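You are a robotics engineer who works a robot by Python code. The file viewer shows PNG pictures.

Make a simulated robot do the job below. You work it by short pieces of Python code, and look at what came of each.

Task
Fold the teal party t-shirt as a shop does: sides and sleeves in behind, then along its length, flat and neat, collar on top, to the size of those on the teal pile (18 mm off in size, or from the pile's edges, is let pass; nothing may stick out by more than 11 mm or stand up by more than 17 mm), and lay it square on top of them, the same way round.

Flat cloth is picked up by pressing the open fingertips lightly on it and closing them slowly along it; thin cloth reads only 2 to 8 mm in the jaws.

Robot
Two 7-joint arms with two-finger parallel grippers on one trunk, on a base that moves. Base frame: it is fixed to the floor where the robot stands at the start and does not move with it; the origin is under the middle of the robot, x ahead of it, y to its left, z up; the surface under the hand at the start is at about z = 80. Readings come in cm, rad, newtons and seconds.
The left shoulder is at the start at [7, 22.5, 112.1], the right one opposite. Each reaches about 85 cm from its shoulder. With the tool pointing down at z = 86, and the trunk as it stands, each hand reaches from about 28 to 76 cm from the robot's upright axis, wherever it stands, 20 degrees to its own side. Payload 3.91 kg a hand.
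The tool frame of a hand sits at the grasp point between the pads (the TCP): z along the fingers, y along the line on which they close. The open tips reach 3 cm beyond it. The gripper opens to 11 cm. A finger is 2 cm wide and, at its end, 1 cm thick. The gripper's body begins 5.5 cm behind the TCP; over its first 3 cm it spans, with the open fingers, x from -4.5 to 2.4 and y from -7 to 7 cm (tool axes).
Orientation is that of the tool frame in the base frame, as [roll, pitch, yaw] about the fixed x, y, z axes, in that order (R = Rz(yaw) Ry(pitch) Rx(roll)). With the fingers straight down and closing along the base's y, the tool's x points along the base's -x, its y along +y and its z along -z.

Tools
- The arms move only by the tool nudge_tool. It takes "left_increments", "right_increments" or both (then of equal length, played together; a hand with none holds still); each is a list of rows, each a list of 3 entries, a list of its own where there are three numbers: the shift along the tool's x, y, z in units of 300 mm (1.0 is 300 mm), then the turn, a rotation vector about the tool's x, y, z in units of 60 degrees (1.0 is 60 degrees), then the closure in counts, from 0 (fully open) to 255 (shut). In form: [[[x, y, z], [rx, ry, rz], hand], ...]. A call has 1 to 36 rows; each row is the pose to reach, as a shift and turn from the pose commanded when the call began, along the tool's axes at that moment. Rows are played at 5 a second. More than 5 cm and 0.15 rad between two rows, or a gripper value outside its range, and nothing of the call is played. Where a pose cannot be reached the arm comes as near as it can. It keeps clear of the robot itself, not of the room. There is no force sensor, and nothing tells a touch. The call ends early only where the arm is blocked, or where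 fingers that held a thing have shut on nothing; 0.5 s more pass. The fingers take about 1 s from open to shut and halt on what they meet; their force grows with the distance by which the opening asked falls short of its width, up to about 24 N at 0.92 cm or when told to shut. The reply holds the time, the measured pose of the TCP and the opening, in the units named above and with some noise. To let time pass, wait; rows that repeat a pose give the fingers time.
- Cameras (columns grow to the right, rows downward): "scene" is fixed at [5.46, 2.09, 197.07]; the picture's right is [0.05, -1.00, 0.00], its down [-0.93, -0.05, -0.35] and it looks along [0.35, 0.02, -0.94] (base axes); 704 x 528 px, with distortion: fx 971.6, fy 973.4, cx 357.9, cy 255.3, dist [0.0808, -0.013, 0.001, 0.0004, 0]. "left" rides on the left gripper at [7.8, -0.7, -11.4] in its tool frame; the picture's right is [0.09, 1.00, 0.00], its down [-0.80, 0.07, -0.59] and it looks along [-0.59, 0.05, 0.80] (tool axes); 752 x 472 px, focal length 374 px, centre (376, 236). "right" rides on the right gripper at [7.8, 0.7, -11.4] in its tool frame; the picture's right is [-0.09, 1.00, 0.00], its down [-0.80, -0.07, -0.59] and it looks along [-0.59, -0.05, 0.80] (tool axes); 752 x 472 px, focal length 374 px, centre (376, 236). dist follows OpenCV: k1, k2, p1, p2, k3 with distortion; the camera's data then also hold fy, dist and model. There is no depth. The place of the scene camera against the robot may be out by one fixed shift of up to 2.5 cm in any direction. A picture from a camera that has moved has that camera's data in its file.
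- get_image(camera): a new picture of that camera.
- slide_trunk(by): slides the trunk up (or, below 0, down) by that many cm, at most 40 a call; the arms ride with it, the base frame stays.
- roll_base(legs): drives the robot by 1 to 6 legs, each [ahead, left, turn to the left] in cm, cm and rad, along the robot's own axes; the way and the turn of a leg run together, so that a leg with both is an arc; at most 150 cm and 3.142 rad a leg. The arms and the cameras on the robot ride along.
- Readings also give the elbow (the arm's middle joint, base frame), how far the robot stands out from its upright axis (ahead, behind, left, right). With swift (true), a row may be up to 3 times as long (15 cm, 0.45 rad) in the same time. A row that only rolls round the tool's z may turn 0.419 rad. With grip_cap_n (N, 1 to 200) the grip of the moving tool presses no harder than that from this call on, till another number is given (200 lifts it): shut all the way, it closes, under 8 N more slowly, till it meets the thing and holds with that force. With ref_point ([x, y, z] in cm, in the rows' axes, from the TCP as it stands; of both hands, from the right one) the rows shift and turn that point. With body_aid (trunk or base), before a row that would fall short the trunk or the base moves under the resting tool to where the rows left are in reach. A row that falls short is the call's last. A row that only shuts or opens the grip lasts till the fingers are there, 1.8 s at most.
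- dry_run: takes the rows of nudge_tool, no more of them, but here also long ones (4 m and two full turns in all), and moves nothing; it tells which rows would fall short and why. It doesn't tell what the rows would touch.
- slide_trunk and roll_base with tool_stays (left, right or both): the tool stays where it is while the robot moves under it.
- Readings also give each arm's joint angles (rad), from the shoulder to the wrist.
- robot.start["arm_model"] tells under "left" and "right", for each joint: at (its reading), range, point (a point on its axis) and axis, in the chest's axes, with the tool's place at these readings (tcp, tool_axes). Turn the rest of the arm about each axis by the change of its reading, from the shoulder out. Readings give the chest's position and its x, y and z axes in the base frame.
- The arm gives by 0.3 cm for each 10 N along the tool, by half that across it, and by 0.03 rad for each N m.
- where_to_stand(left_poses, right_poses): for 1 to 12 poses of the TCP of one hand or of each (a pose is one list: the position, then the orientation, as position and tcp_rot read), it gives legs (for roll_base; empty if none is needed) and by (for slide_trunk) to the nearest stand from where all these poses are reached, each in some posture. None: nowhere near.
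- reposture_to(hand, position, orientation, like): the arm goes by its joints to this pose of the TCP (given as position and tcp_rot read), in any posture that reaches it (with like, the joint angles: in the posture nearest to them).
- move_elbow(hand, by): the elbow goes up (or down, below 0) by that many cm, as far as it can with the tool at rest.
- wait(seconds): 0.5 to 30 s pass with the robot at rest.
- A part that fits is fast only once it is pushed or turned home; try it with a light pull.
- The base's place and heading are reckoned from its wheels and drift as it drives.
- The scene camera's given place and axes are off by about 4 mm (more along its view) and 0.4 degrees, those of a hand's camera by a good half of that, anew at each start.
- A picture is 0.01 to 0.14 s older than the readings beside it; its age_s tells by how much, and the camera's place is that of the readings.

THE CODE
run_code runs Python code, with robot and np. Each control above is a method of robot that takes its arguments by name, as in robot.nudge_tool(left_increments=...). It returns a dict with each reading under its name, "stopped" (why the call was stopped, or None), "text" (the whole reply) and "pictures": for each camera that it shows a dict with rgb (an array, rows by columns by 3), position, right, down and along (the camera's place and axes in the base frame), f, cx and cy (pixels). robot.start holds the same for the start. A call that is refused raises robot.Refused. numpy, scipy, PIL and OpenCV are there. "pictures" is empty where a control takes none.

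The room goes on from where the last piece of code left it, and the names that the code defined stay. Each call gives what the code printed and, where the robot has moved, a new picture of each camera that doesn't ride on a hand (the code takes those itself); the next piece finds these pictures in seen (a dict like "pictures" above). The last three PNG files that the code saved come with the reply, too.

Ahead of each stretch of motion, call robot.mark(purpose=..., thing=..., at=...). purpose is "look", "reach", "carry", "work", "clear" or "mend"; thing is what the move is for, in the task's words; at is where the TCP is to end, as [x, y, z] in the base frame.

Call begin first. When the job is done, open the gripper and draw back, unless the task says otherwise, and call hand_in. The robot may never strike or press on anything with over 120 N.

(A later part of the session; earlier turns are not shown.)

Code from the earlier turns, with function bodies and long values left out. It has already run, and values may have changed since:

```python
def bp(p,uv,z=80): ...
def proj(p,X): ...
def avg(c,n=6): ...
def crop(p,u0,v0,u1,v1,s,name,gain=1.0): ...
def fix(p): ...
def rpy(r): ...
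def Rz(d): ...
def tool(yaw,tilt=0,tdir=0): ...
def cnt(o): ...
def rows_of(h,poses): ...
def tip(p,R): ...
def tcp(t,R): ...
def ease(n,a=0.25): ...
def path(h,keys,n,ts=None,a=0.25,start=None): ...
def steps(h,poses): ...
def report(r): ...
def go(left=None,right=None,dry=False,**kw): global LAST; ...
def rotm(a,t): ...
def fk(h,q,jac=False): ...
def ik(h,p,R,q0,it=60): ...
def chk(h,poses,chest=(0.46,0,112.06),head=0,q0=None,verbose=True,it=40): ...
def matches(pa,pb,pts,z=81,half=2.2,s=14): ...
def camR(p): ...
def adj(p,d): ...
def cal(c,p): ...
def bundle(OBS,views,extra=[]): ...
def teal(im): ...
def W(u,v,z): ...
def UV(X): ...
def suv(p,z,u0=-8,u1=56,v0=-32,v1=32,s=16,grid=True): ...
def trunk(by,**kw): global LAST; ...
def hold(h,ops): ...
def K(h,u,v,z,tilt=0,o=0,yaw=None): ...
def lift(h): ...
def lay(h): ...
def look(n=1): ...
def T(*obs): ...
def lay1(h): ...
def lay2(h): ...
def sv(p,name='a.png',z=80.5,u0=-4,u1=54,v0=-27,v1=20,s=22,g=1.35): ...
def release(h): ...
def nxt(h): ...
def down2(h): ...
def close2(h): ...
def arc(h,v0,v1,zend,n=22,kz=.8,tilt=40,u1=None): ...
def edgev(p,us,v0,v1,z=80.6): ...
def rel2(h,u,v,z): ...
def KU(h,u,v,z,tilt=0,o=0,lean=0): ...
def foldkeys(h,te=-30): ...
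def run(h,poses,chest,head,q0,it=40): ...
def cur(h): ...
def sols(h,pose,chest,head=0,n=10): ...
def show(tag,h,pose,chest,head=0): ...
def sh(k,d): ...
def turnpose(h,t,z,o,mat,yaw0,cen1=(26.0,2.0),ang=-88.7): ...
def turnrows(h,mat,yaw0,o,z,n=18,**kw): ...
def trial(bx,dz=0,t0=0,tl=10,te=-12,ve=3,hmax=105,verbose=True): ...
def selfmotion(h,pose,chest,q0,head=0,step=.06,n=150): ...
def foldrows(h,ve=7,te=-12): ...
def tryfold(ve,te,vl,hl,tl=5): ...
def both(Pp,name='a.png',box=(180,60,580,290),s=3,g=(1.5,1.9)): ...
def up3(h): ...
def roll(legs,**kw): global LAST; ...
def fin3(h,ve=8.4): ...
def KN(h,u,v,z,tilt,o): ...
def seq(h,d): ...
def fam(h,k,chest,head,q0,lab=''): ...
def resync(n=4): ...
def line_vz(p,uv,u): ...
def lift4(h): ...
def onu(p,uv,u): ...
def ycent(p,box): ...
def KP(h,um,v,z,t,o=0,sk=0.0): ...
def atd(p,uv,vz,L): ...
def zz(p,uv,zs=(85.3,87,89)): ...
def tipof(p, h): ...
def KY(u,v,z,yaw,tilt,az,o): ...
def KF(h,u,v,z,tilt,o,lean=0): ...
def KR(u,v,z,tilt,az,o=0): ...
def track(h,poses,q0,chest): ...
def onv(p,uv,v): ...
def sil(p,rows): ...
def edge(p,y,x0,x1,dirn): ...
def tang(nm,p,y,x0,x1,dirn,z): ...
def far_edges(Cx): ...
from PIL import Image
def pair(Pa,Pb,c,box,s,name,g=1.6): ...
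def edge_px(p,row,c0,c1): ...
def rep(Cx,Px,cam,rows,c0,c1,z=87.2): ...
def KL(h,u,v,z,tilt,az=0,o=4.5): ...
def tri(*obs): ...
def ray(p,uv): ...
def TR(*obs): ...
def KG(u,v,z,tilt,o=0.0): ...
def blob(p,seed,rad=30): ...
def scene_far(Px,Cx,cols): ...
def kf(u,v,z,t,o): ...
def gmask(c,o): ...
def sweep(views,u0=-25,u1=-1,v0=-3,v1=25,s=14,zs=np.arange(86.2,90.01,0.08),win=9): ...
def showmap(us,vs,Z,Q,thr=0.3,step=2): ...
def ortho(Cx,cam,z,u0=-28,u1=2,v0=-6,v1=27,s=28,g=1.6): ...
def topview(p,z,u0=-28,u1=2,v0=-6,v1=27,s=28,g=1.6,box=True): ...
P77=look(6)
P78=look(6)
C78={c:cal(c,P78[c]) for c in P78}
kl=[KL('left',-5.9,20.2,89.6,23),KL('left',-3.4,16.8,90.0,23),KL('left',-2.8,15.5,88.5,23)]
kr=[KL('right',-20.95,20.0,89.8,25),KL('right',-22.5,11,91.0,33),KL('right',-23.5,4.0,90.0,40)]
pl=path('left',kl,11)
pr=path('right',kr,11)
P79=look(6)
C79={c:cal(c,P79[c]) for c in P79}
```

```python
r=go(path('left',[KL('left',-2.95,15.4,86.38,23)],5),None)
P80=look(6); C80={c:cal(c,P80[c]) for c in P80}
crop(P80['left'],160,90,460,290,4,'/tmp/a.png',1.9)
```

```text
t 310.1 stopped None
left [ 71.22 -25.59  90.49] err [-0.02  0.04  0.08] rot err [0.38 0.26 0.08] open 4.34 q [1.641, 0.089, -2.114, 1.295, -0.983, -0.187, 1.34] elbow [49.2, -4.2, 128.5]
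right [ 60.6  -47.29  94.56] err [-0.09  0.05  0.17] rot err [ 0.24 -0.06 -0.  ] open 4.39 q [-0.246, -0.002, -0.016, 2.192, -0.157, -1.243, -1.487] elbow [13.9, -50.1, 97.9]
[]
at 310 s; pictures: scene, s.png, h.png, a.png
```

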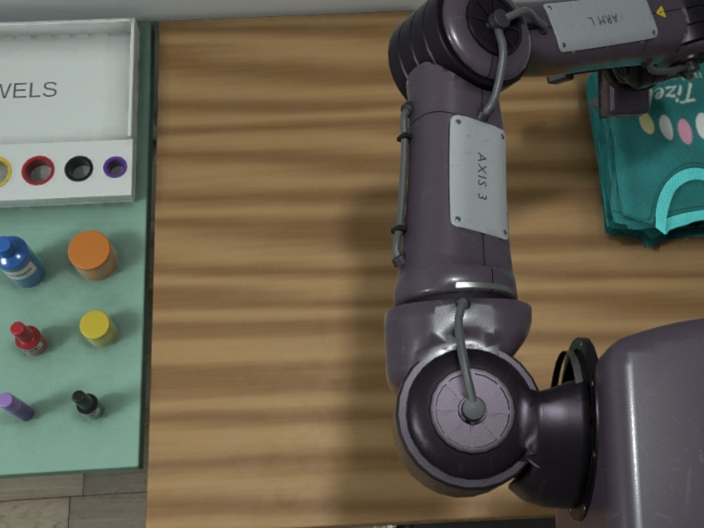

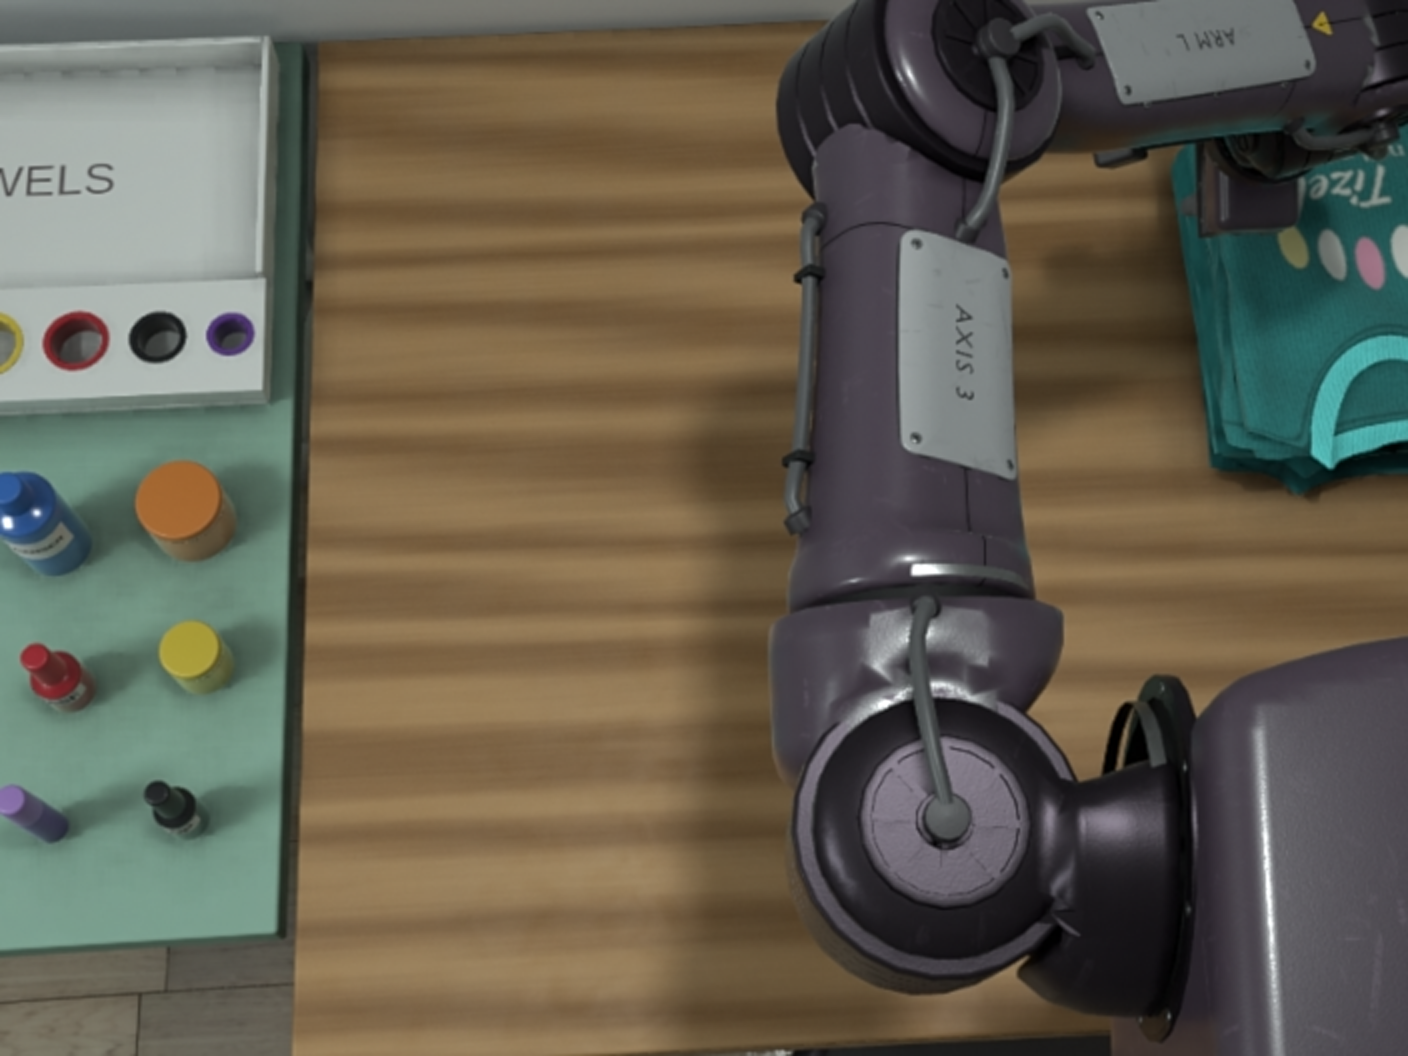

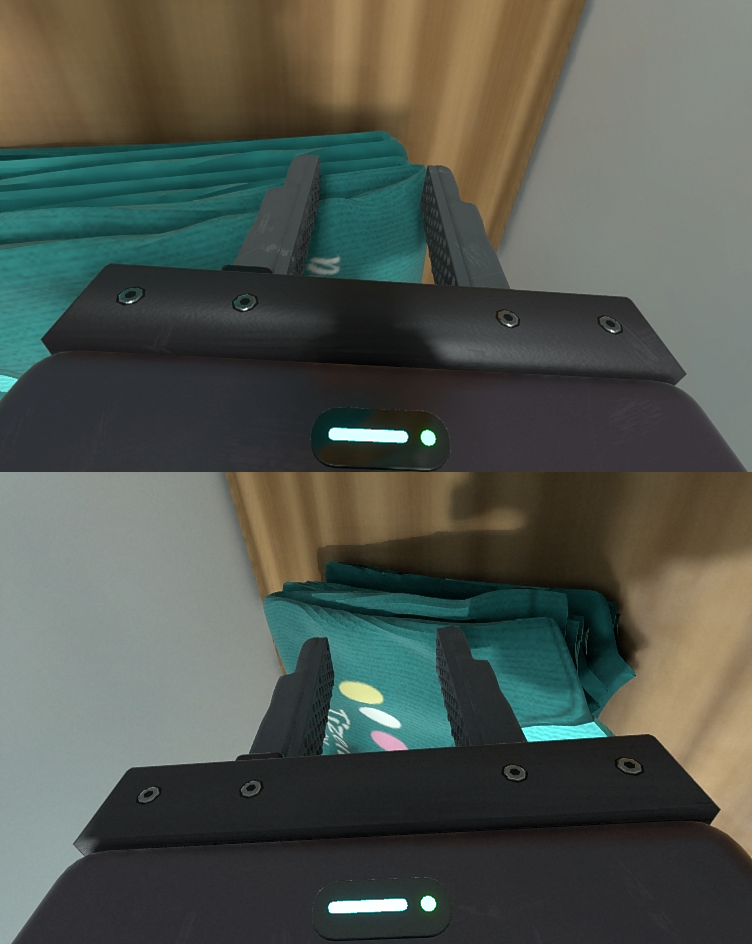

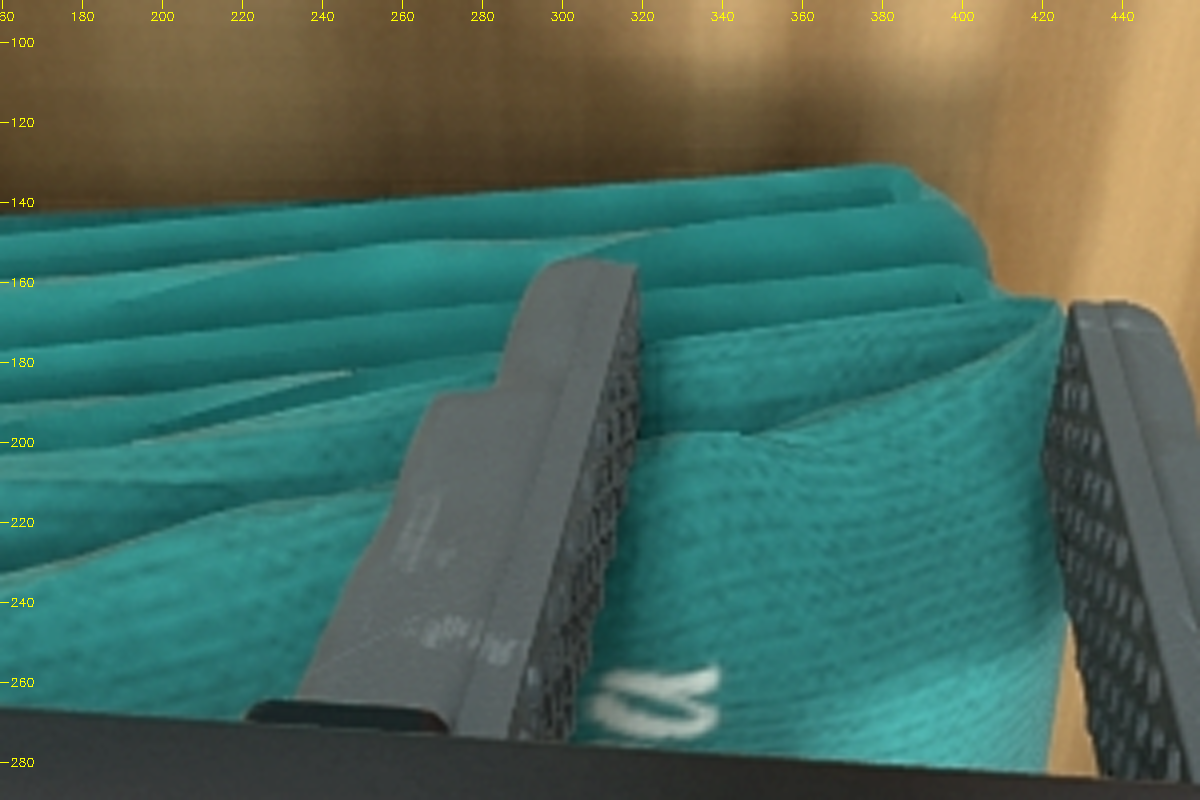

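```python
k0=KL('left',-2.95,15.45,86.3,23)
r=go([k0]+path('left',[KL('left',-3.4,17.1,86.3,23)],8,start=k0),None)
P81=look(6); C81={c:cal(c,P81[c]) for c in P81}
crop(P80['scene'],575,50,704,260,5,'/tmp/t1.png',1.6); crop(P81['scene'],575,50,704,260,5,'/tmp/t2.png',1.6)
Image.fromarray(np.hstack([np.array(Image.open(f).convert('RGB')) for f in ('/tmp/t1.png','/tmp/t2.png')])).save('/tmp/a.png')
pair(P80,P81,'right',(240,80,660,280),3,'/tmp/b.png',1.9)
crop(P81['left'],160,90,460,290,4,'/tmp/c.png',1.9)
for f in ['/tmp/a.png','/tmp/b.png','/tmp/c.png']:
    Image.open(f).save(f)
```

```text
t 312.1 stopped None
left [ 72.82 -25.82  90.45] err [-0.15  0.09  0.12] rot err [ 0.34  0.66 -0.03] open 4.37 q [1.623, 0.056, -2.112, 1.199, -0.976, -0.143, 1.29] elbow [49.2, -5.2, 128.0]
right [ 60.59 -47.27  94.56] err [-0.1   0.07  0.17] rot err [ 0.24 -0.06 -0.  ] open 4.39 q [-0.244, -0.003, -0.014, 2.19, -0.157, -1.243, -1.489] elbow [14.0, -50.1, 97.9]
[]
at 312 s; pictures: scene, a.png, b.png, c.png
```

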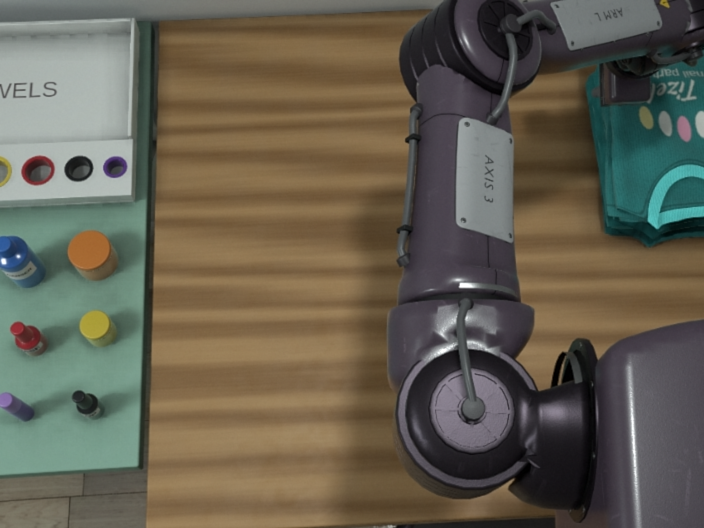

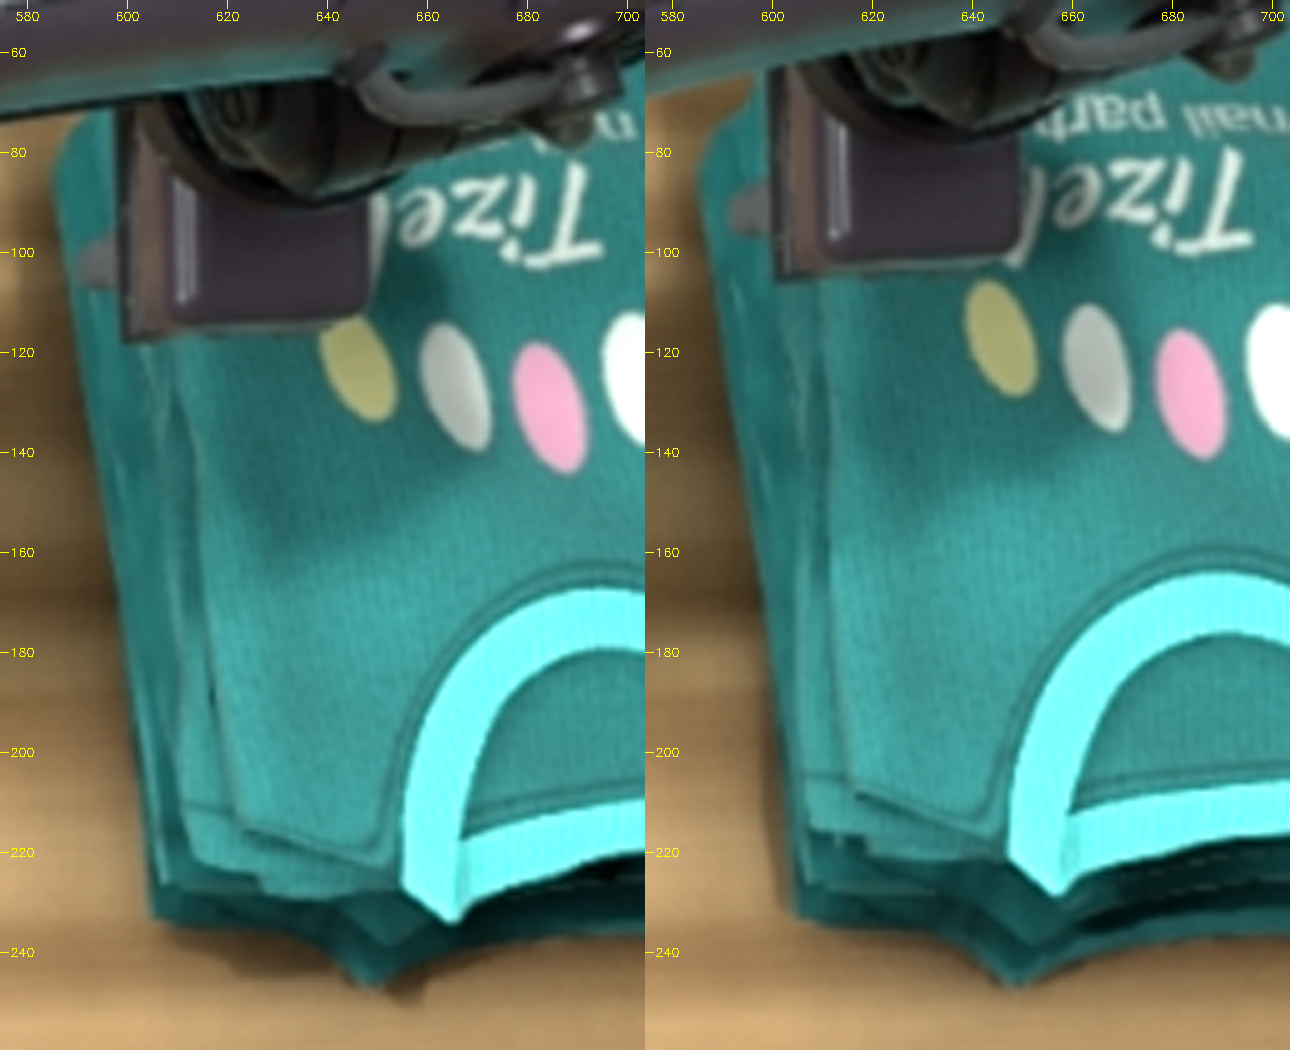

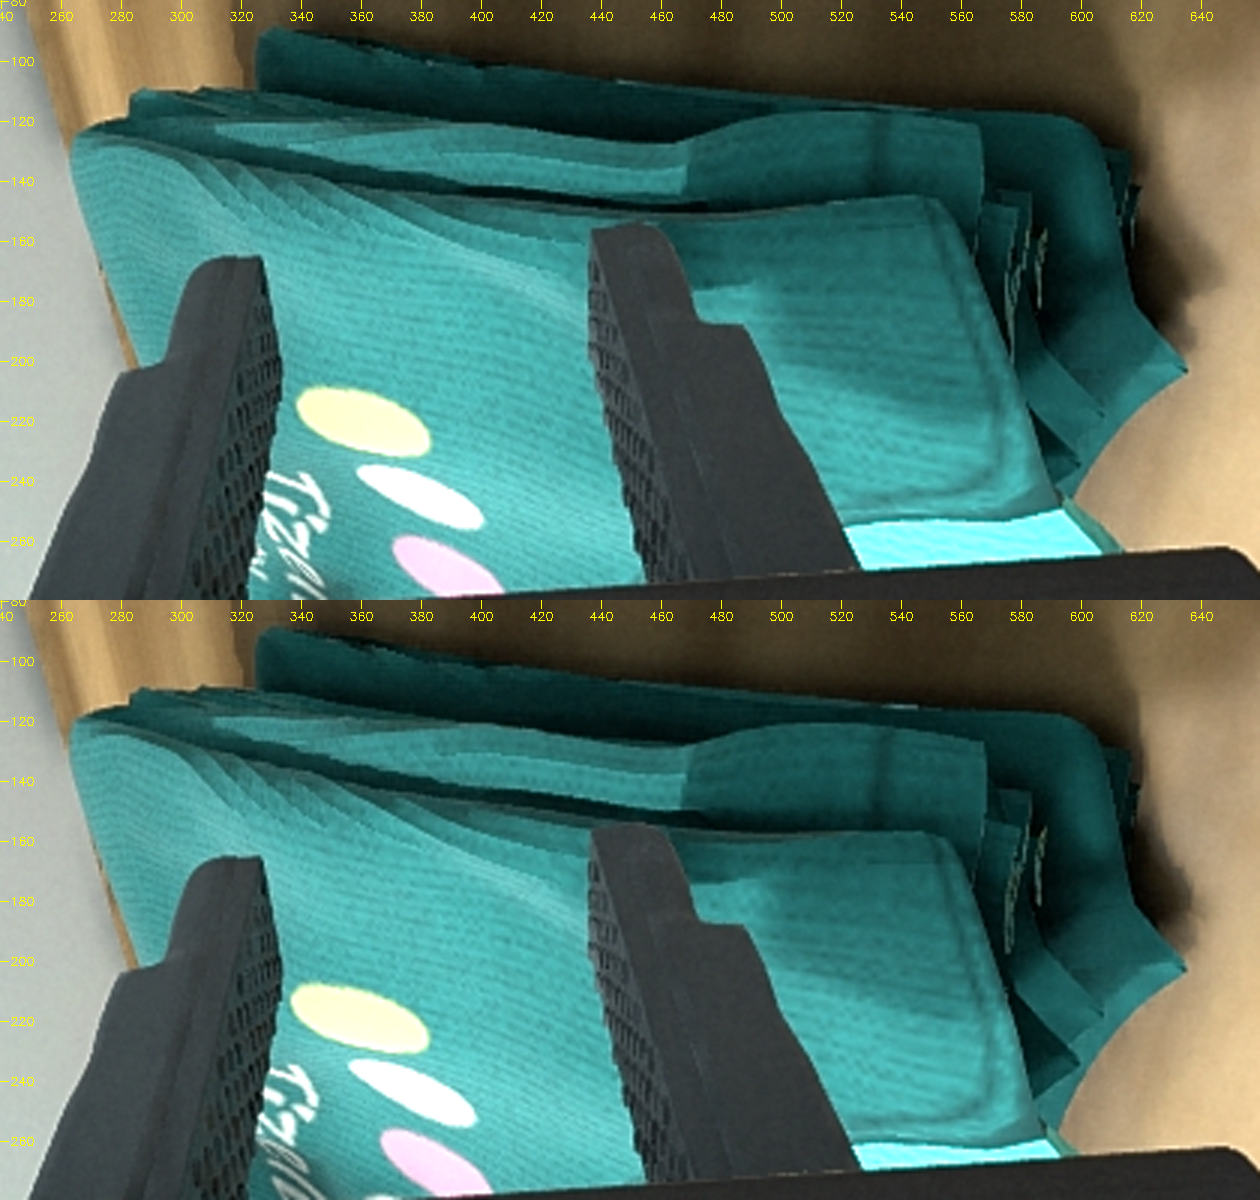

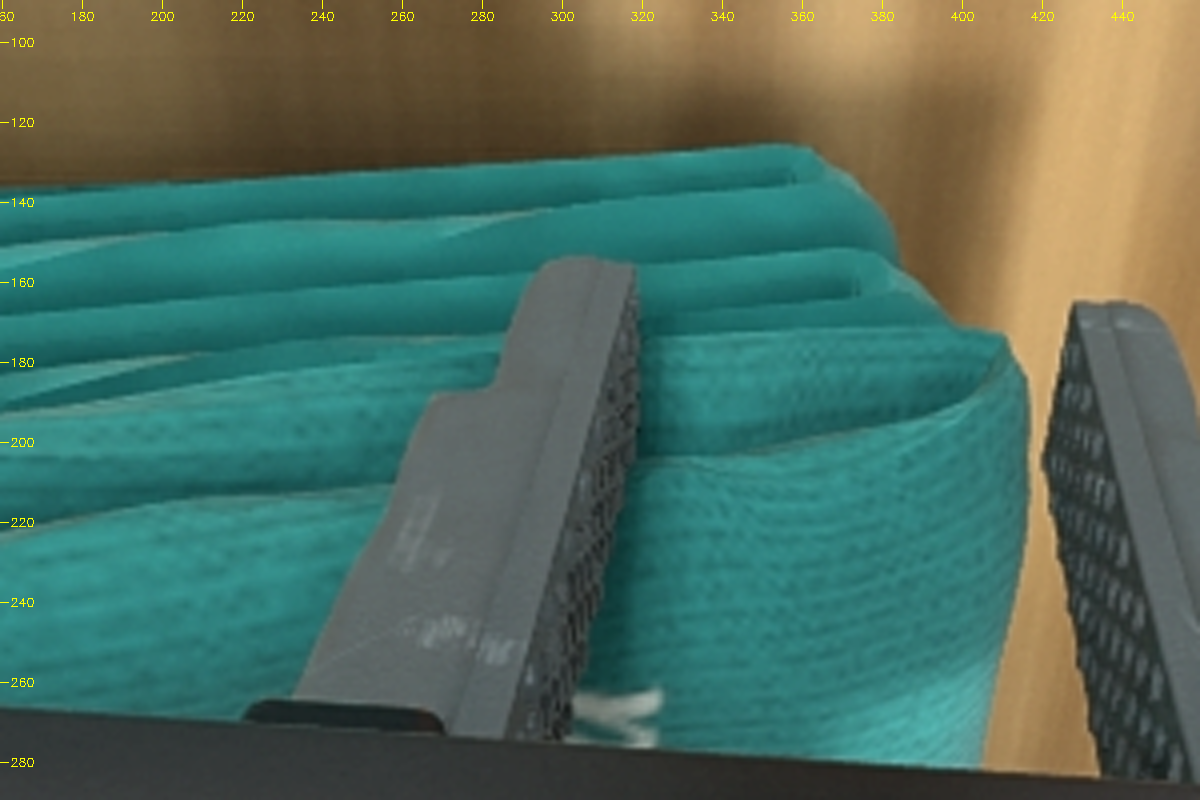

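```python
kl=[KL('left',-3.1,16.9,89.4,22),K('left',-1.2,9.0,90.6,8,3.0),K('left',-0.3,3.2,89.0,0,2.4),K('left',-0.3,3.0,85.5,0,2.4)]
kr=[KL('right',-25.2,3.4,89.6,40,0,2.8),KL('right',-26.3,2.6,88.0,41,0,1.3),KL('right',-26.3,2.2,85.0,42,0,1.3)]
pl=path('left',kl,13); pr=path('right',kr,13)
for h,pp in (('left',pl),('right',pr)):
    for p_ in pp:
        pts=[p_[0]+p_[1].apply([-1,s*(p_[2]/2+1),3]) for s in (-1,1)]
        lo=min(pts,key=lambda x:x[2]); print(h,np.round(UV(lo),2),round(lo[2],2),round(float(p_[2]),2))
r=go(pl,pr,dry=True)
```

```text
left [[-4.35 17.09]] 86.97 4.5
left [[-4.23 17.02]] 88.51 4.5
left [[-4.05 16.8 ]] 89.46 4.43
left [[-3.72 15.49]] 89.68 4.11
left [[-3.3  13.15]] 89.87 3.79
left [[-2.83 10.34]] 90.04 3.47
left [[-2.38  7.61]] 90.19 3.15
left [[-1.98  5.2 ]] 90.23 2.88
left [[-1.54  2.52]] 89.8 2.64
left [[-1.3   1.01]] 89.03 2.41
left [[-1.29  0.85]] 87.56 2.4
left [[-1.29  0.81]] 86.15 2.4
left [[-1.3  0.8]] 85.5 2.4
right [[-22.66   3.95]] 89.99 4.36
right [[-23.03   3.83]] 89.96 4.05
right [[-23.55   3.66]] 89.85 3.55
right [[-24.07   3.46]] 89.66 2.97
right [[-24.51   3.21]] 89.36 2.49
right [[-24.92   2.91]] 88.93 2.06
right [[-25.21   2.67]] 88.42 1.63
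right [[-25.3    2.56]] 87.85 1.3
right [[-25.3   2.4]] 87.13 1.3
right [[-25.3    2.28]] 86.36 1.3
right [[-25.3    2.21]] 85.66 1.3
right [[-25.3   2.2]] 85.2 1.3
right [[-25.3   2.2]] 85.0 1.3
left max step [2.82 0.05]
right max step [0.86 0.01]
every row is in reach
at 312 s; pictures: scene
```

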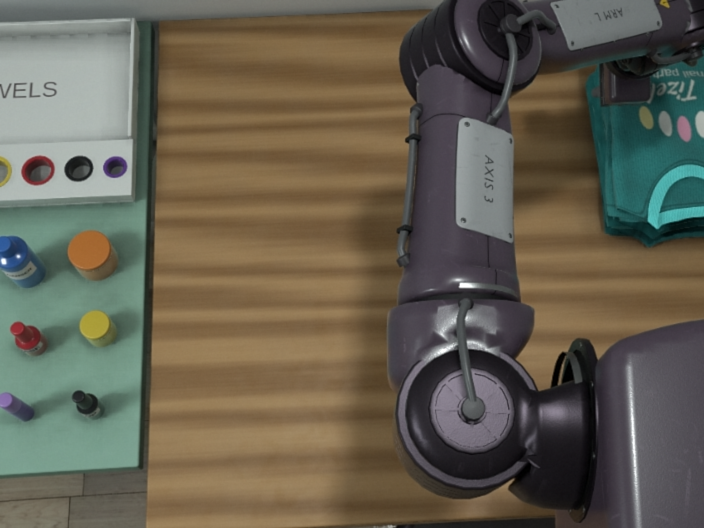

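```python
kr=[KL('right',-25.2,3.5,89.6,40,0,2.0),KL('right',-26.3,2.9,88.0,41,0,0.0),KL('right',-26.3,2.6,84.9,42,0,0.0)]
pr=path('right',kr,13)
robot.mark(purpose="work",thing="teal party t-shirt (roll the hem's side folds in)",at=[float(x) for x in K('left',-2.2,3.0,86.7,0,2.4)[0]])
kl2=[K('left',-1.0,3.0,85.5,0,2.4),K('left',-1.65,3.0,86.05,0,2.4),K('left',-2.2,3.0,86.65,0,2.4)]
kr2=[KL('right',-25.5,2.6,84.95,42,0,0.0),KL('right',-24.7,2.6,85.65,42,0,0.0),KL('right',-24.1,2.6,86.35,42,0,0.0)]
pl2=path('left',kl2,10,start=pl[-1]); pr2=path('right',kr2,10,start=pr[-1])
for h,pp in (('left',pl2),('right',pr2)):
    for p_ in pp:
        pts=[p_[0]+p_[1].apply([-1,s*(p_[2]/2+1),3]) for s in (-1,1)]
        lo=min(pts,key=lambda x:x[2]); print(h,np.round(UV(lo),2),round(lo[2],2))
r=go(pl+pl2,pr+pr2)
P82=look(6); C82={c:cal(c,P82[c]) for c in P82}
crop(P82['left'],180,90,600,290,3,'/tmp/a.png',1.7)
crop(P82['right'],220,90,660,290,3,'/tmp/b.png',2.1)
crop(P82['scene'],590,130,704,250,8,'/tmp/c.png',1.7)
```

```text
left [[-1.39  0.8 ]] 85.5
left [[-1.61  0.8 ]] 85.5
left [[-1.9  0.8]] 85.5
left [[-2.15  0.8 ]] 85.54
left [[-2.38  0.8 ]] 85.75
left [[-2.6  0.8]] 86.0
left [[-2.81  0.8 ]] 86.21
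left [[-3.01  0.8 ]] 86.43
left [[-3.15  0.8 ]] 86.58
left [[-3.2  0.8]] 86.65
right [[-25.19   2.6 ]] 84.9
right [[-24.94   2.6 ]] 84.91
right [[-24.6   2.6]] 84.94
right [[-24.3   2.6]] 85.03
right [[-24.03   2.6 ]] 85.27
right [[-23.78   2.6 ]] 85.56
right [[-23.54   2.6 ]] 85.82
right [[-23.31   2.6 ]] 86.08
right [[-23.16   2.6 ]] 86.27
right [[-23.1   2.6]] 86.35
t 316.9 stopped None
left [ 56.94 -26.25  89.68] err [-0.07  0.05  0.03] rot err [ 0.39  0.13 -0.21] open 2.47 q [1.607, 0.19, -1.99, 1.569, -1.166, 0.035, 1.473] elbow [49.0, -1.3, 127.7]
right [ 57.53 -48.17  89.38] err [-0.01  0.09  0.13] rot err [0.38 0.24 0.06] open 0.0 q [-0.419, -0.068, 0.038, 2.171, -0.148, -1.019, -1.592] elbow [8.9, -48.3, 99.3]
[]
at 317 s; pictures: scene, a.png, b.png, c.png
```

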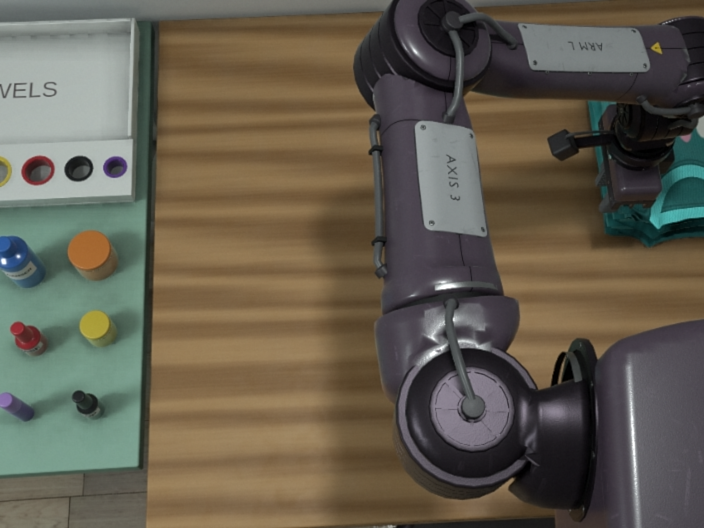

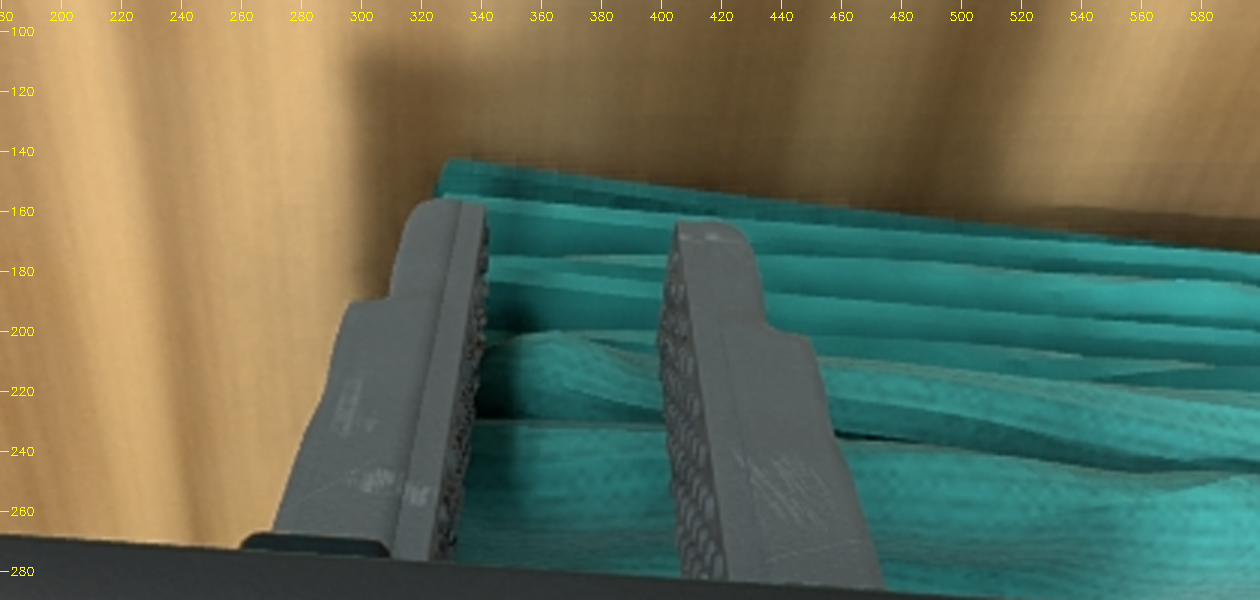

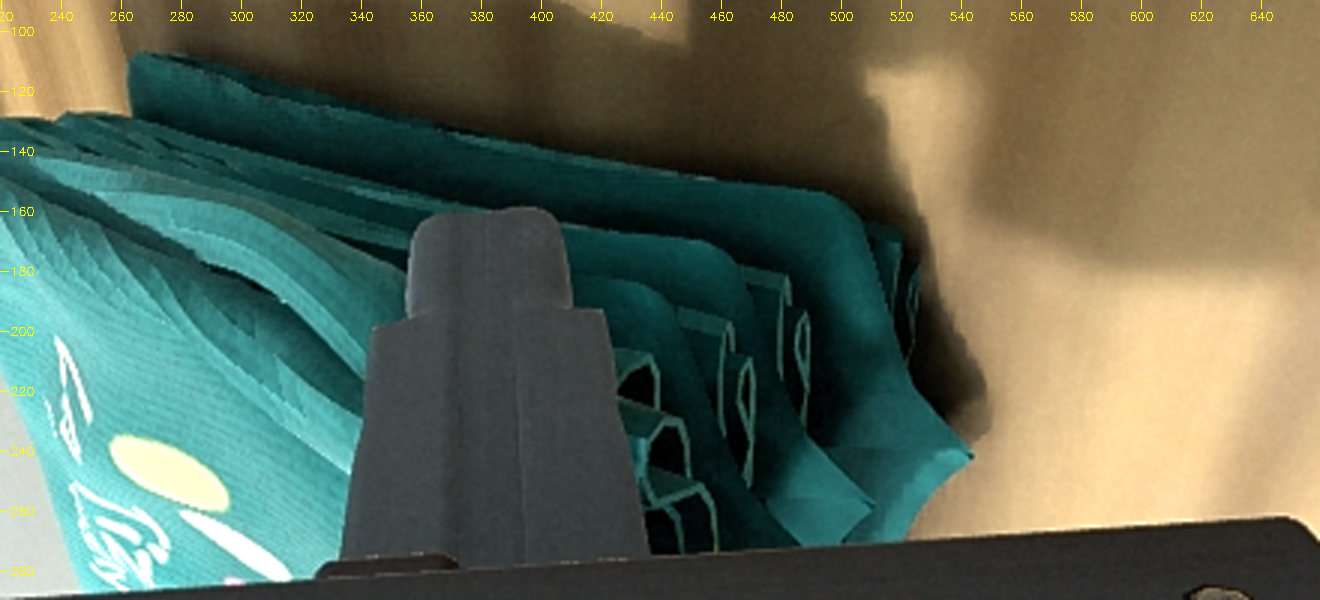

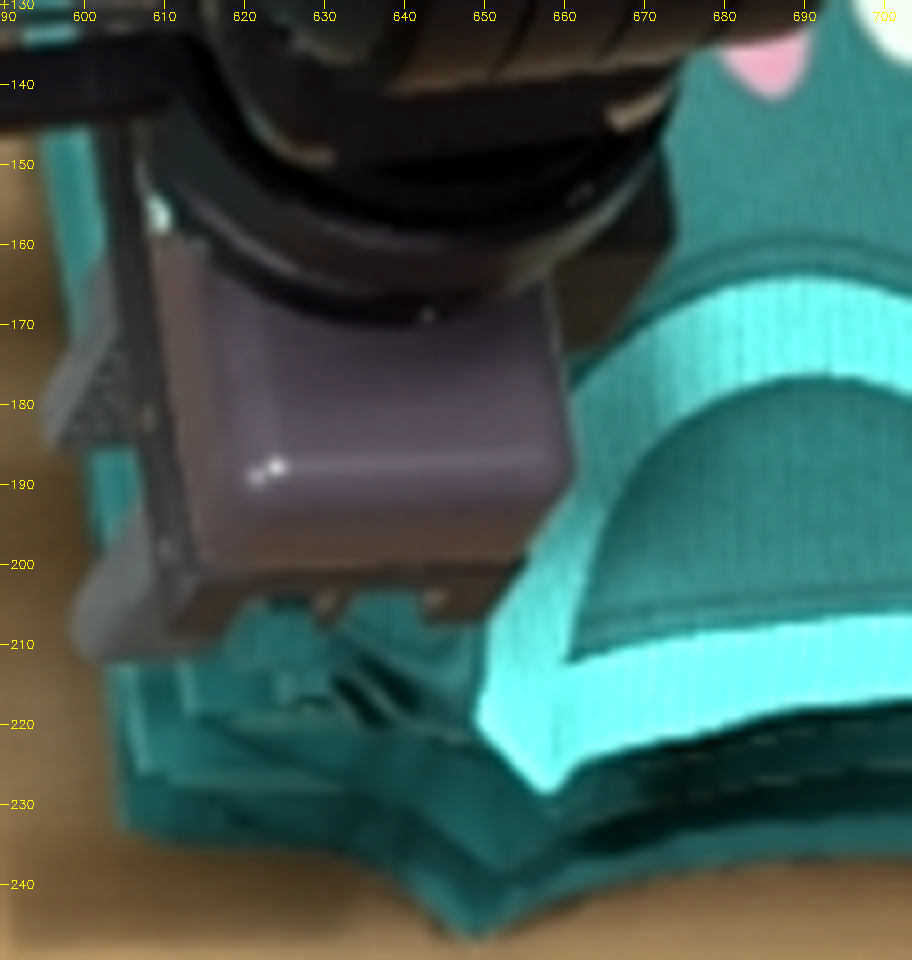

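```python
kl=[K('left',-0.7,3.0,86.9,0,2.4),K('left',-1.0,2.8,90.0,12,3.4),KL('left',-3.6,0.5,90.4,32)]
kr=[KL('right',-25.6,2.6,86.55,42,0,0.0),KL('right',-25.6,2.0,89.4,43,0,2.2),KL('right',-22.8,0.8,90.4,44)]
pl=path('left',kl,11); pr=path('right',kr,11)
r=go(pl,pr,dry=True)
robot.mark(purpose="clear",thing="teal party t-shirt (fingers off its sides)",at=[float(x) for x in kl[-1][0]])
r=go(pl,pr)
P83=look(6); C83={c:cal(c,P83[c]) for c in P83}
crop(P83['left'],170,60,560,290,3,'/tmp/a.png',1.7)
crop(P83['right'],200,60,590,290,3,'/tmp/b.png',2.0)
Image.fromarray(np.hstack([topview(C83['left'],87.0),topview(C83['right'],87.0,g=1.9)])).save('/tmp/c.png')
```

```text
left max step [1.26 0.07]
right max step [1.21 0.01]
every row is in reach
t 319.7 stopped None
left [ 55.79 -27.77  94.68] err [-0.04  0.06  0.01] rot err [ 0.21  0.25 -0.03] open 4.56 q [1.763, 0.044, -2.059, 1.911, -1.269, -0.492, 1.974] elbow [48.9, -5.6, 132.2]
right [ 57.11 -46.97  94.92] err [-0.02  0.03  0.1 ] rot err [ 0.41 -0.05 -0.  ] open 4.32 q [-0.417, 0.007, -0.044, 2.311, -0.075, -1.122, -1.546] elbow [9.0, -50.3, 99.2]
[]
at 320 s; pictures: scene, a.png, b.png, c.png
```

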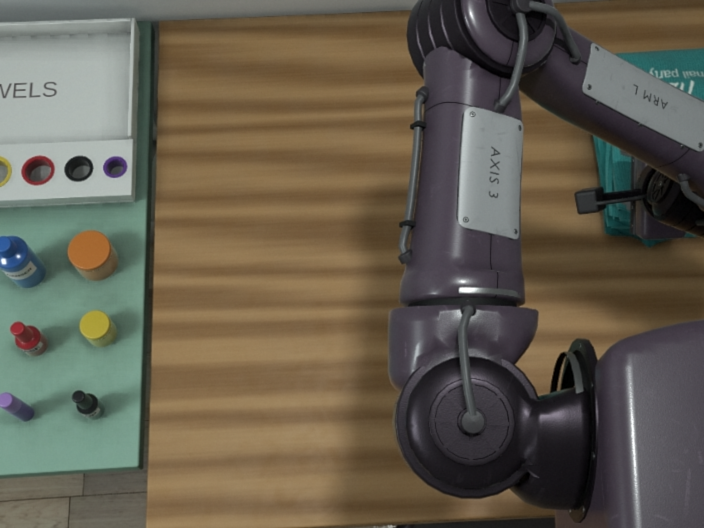

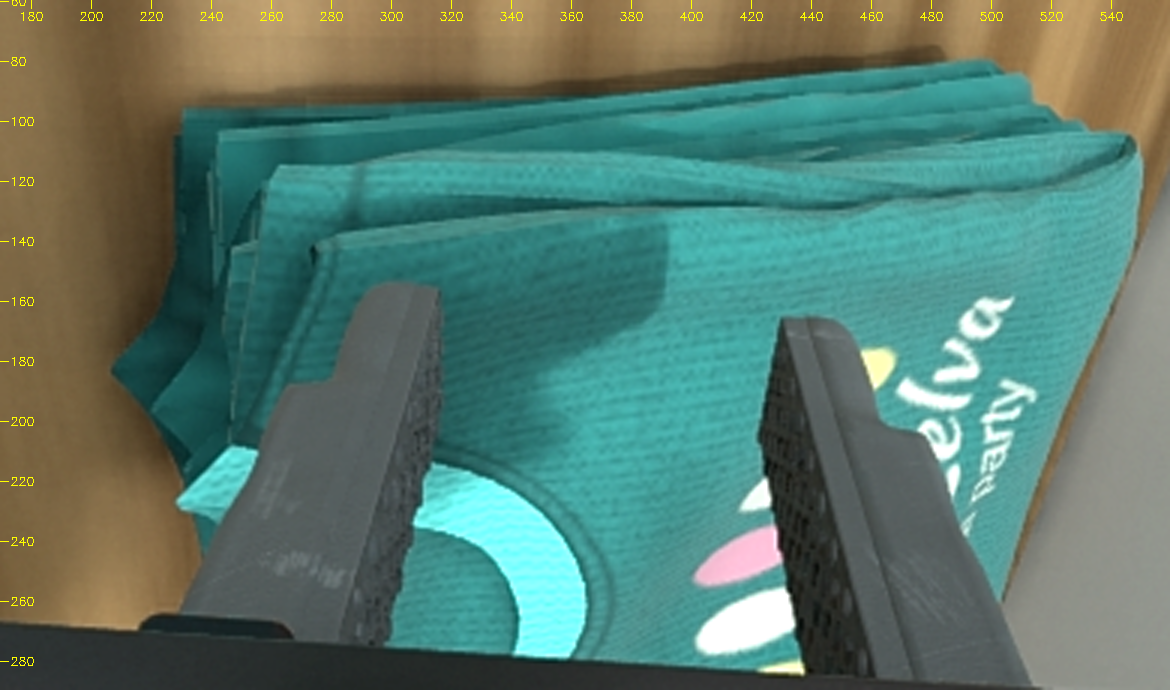

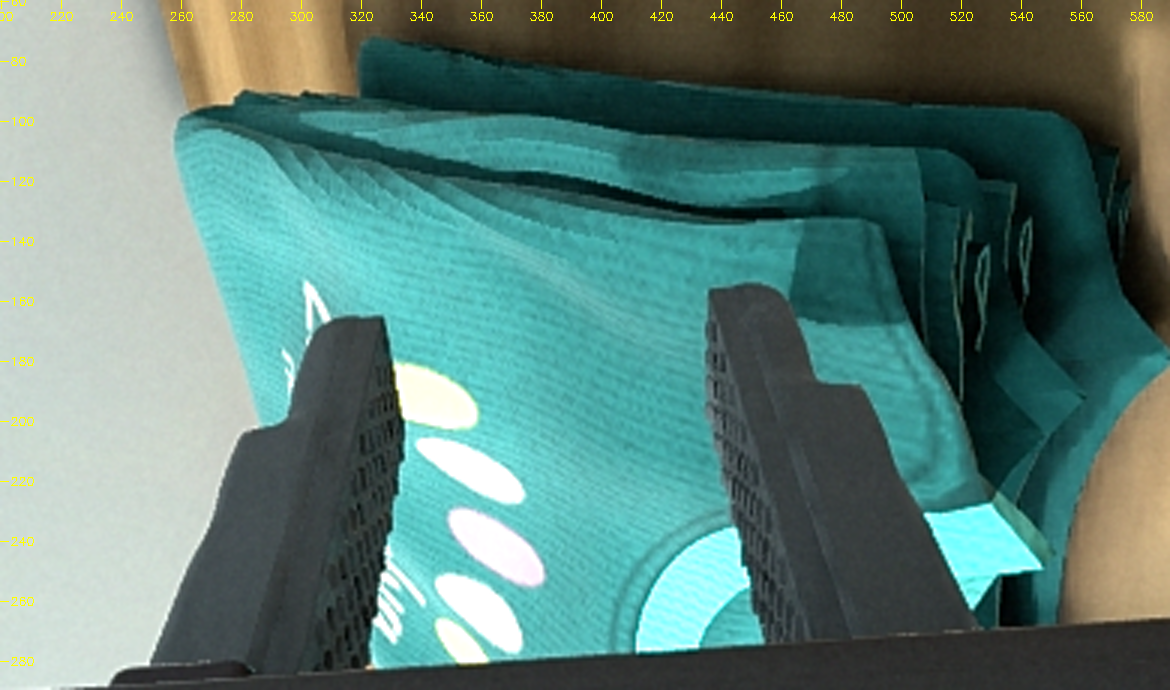

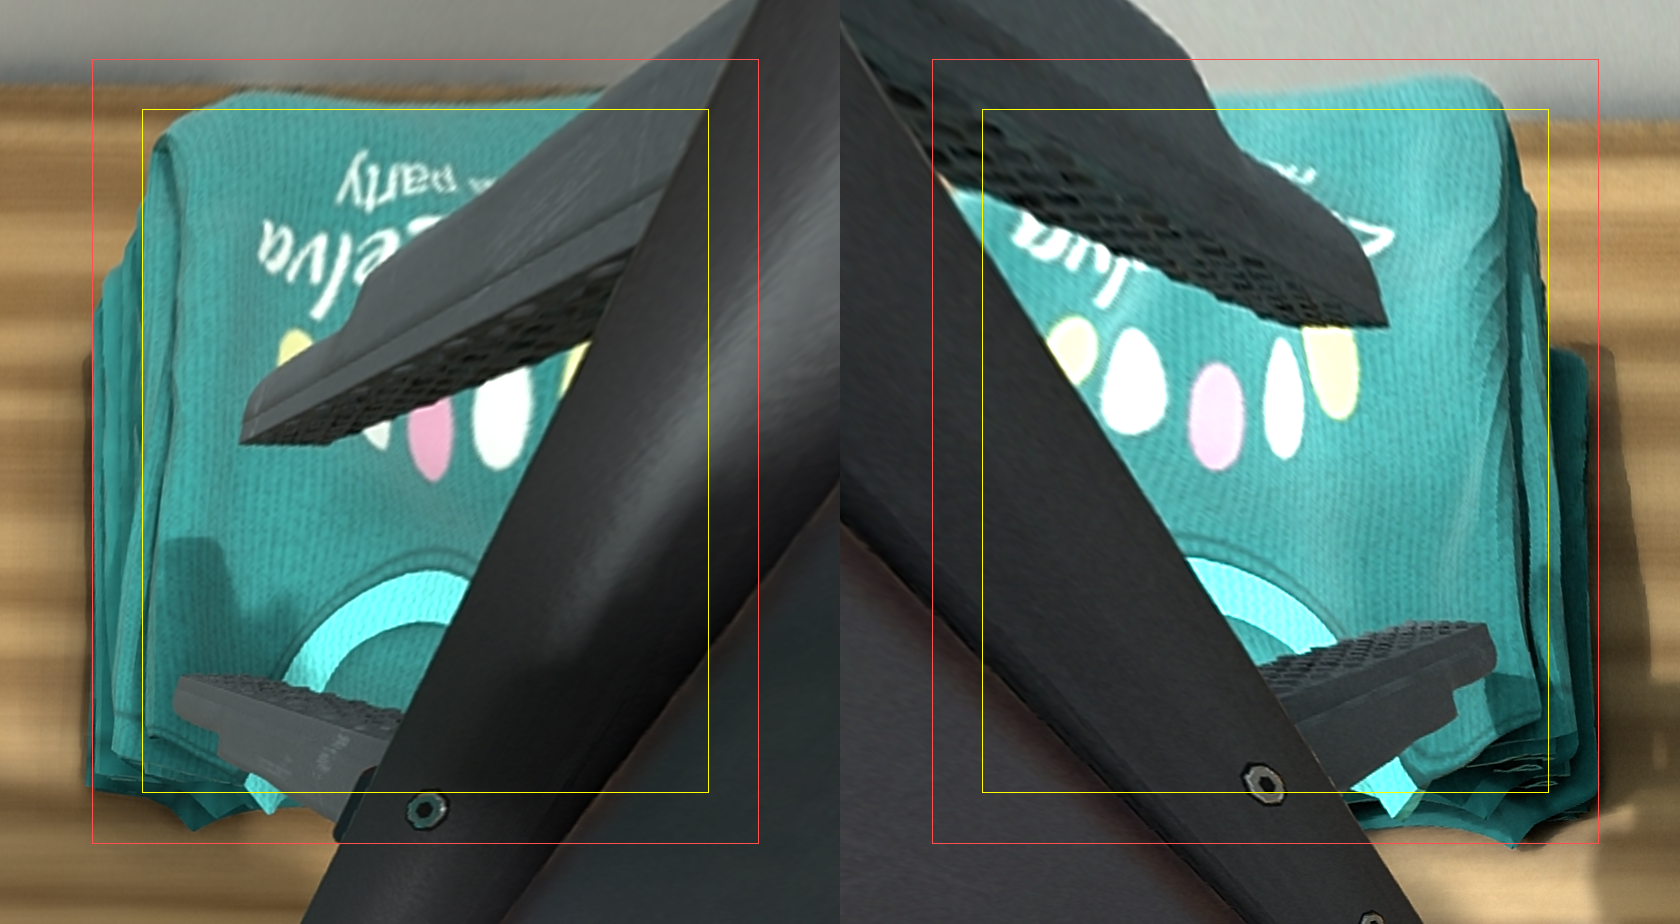

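```python
L=C83['left'];R_=C83['right']
print('L lower',[zz(L,uv,(86.5,))[0].tolist()[:2] for uv in [(262,115),(290,114),(320,110),(360,110),(400,113),(440,115),(490,108),(540,104)]])
print('L inner hem',[zz(L,uv,(86.4,))[0].tolist()[:2] for uv in [(247,142),(244,165),(247,195)]],'flap hem',[zz(L,uv,(86.6,))[0].tolist()[:2] for uv in [(257,128),(252,160),(248,195)]])
print('L upper',[zz(L,uv,(87.6,))[0].tolist()[:2] for uv in [(274,142),(320,132),(380,128),(440,129),(480,125),(520,122),(548,108),(262,180),(252,208),(229,227)]])
print('R lower',[zz(R_,uv,(86.4,))[0].tolist()[:2] for uv in [(505,109),(475,108),(440,106),(410,103),(380,97),(330,97),(290,96),(265,97)]])
print('R inner hem',[zz(R_,uv,(86.4,))[0].tolist()[:2] for uv in [(519,128),(518,160),(520,190)]])
print('R upper',[zz(R_,uv,(87.6,))[0].tolist()[:2] for uv in [(492,134),(450,133),(410,127),(370,118),(320,110),(290,104),(259,104),(500,158),(520,193),(547,249)]])
```

```text
L lower [[-2.2, 0.4], [-2.3, 1.7], [-2.2, 3.4], [-2.5, 5.7], [-2.9, 8.5], [-3.4, 11.7], [-3.4, 16.2], [-3.6, 21.7]]
L inner hem [[-3.4, -0.5], [-4.6, -0.7], [-6.3, -0.8]] flap hem [[-2.7, 0.0], [-4.3, -0.4], [-6.2, -0.8]]
L upper [[-3.1, 0.5], [-2.9, 2.8], [-3.2, 6.4], [-3.8, 10.8], [-3.9, 14.3], [-4.2, 18.4], [-3.5, 21.1], [-4.9, -0.3], [-6.4, -0.9], [-7.2, -2.2]]
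R lower [[-24.1, 1.2], [-23.9, 2.8], [-23.7, 4.9], [-23.5, 7.0], [-23.5, 9.4], [-22.9, 14.3], [-22.2, 19.4], [-21.6, 23.4]]
R inner hem [[-23.3, 0.4], [-21.8, 0.2], [-20.2, -0.1]]
R upper [[-23.3, 1.1], [-22.9, 3.4], [-22.7, 6.0], [-22.7, 9.2], [-22.4, 14.1], [-22.2, 17.7], [-21.5, 22.5], [-22.3, 0.6], [-20.8, -0.6], [-18.2, -2.4]]
at 320 s; pictures: none, as the robot has not moved
```

```python
TL,AL,TRt,AR=48,-20,50,18
kl=[KL('left',-5.5,-3.2,89.3,42,-12),KL('left',-7.0,-4.0,85.4,TL,AL)]
kr=[KL('right',-20.5,-3.4,89.3,47,10),KL('right',-18.5,-4.2,85.3,TRt,AR)]
pl=path('left',kl,10); pr=path('right',kr,10)
exl=[KL('left',-7.2,-2.2,85.3,TL,AL),KL('left',-7.2,-1.3,87.3,TL,AL),KL('left',-7.0,0.7,86.5,TL,AL),KL('left',-8.9,0.7,86.5,TL,AL)]
exr=[KL('right',-18.3,-2.3,85.2,TRt,AR),KL('right',-18.3,-1.3,87.3,TRt,AR),KL('right',-18.9,1.4,86.4,TRt,AR),KL('right',-17.8,1.4,86.4,TRt,AR)]
r=go(pl+exl,pr+exr,dry=True)
for h,pp in (('left',pl),('right',pr)):
    for p_ in pp:
        pts=[p_[0]+p_[1].apply([0,s*(p_[2]/2+1),3]) for s in (-1,1)]
        lo=min(pts,key=lambda x:x[2]); print(h,np.round(UV(lo),2),round(lo[2],2))
cam=pr[-1][0]+pr[-1][1].apply([7.8,0.7,-11.4]); print('right cam',UV(cam),cam[2]); w=pr[-1][0]+pr[-1][1].apply([0,0,-25]); print('wrist',UV(w),w[2])
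```

```text
left max step [2.19 0.06]
right max step [2.91 0.04]
every row is in reach
left [[-3.7  0.2]] 90.38
left [[-3.95 -0.5 ]] 90.32
left [[-4.32 -1.4 ]] 90.15
left [[-4.71 -2.18]] 89.91
left [[-5.13 -2.8 ]] 89.61
left [[-5.56 -3.25]] 89.24
left [[-6.04 -3.61]] 88.37
left [[-6.52 -3.87]] 86.98
left [[-6.86 -3.98]] 85.87
left [[-7. -4.]] 85.4
right [[-22.65   0.42]] 90.39
right [[-22.29  -0.46]] 90.33
right [[-21.77  -1.59]] 90.14
right [[-21.23  -2.54]] 89.84
right [[-20.7   -3.22]] 89.46
right [[-20.17  -3.64]] 88.94
right [[-19.61  -3.98]] 87.98
right [[-19.05  -4.18]] 86.71
right [[-18.66  -4.22]] 85.72
right [[-18.5  -4.2]] 85.3
right cam [[-28.82 -10.72]] 96.50955490943954
wrist [[-24.48 -22.61]] 105.78769751135977
at 320 s; pictures: scene
```

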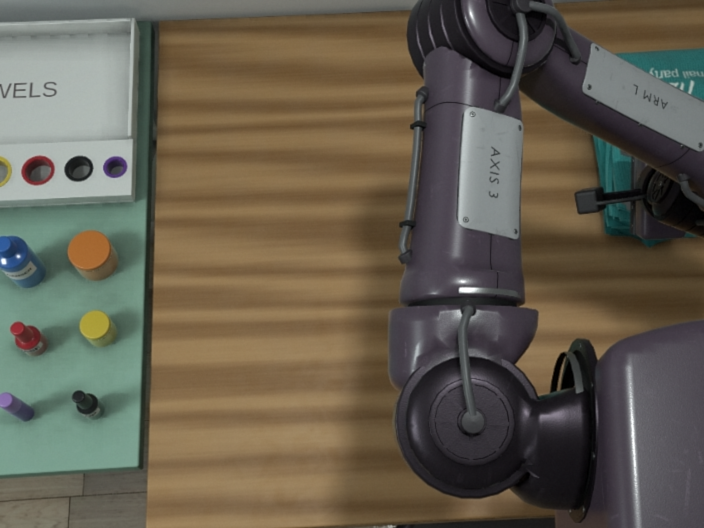

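```python
robot.mark(purpose="reach",thing="teal party t-shirt (under the collar tips, to the hem's flaps)",at=[float(x) for x in exl[2][0]])
r=go(pl,pr)
P84=look(6); C84={c:cal(c,P84[c]) for c in P84}
crop(P84['left'],230,40,470,270,4,'/tmp/a.png',1.7)
crop(P84['right'],290,40,530,270,4,'/tmp/b.png',2.0)
Image.fromarray(np.vstack([np.clip(P84[c]['rgb']*1.5,0,255).astype(np.uint8) for c in ('left','right')])).save('/tmp/c.png')
```

```text
t 322.2 stopped None
left [ 50.48 -31.67  89.87] err [0.01 0.09 0.05] rot err [ 0.43  0.08 -0.03] open 4.56 q [1.637, -0.197, -2.274, 1.965, -1.215, -0.986, 2.021] elbow [48.3, -12.5, 128.0]
right [ 51.26 -43.25  89.87] err [-0.02  0.08  0.15] rot err [ 0.2  -0.16 -0.01] open 4.32 q [-0.654, -0.045, 0.113, 2.281, -0.578, -0.723, -1.496] elbow [2.6, -49.1, 102.4]
[]
at 322 s; pictures: scene, a.png, b.png, c.png
```

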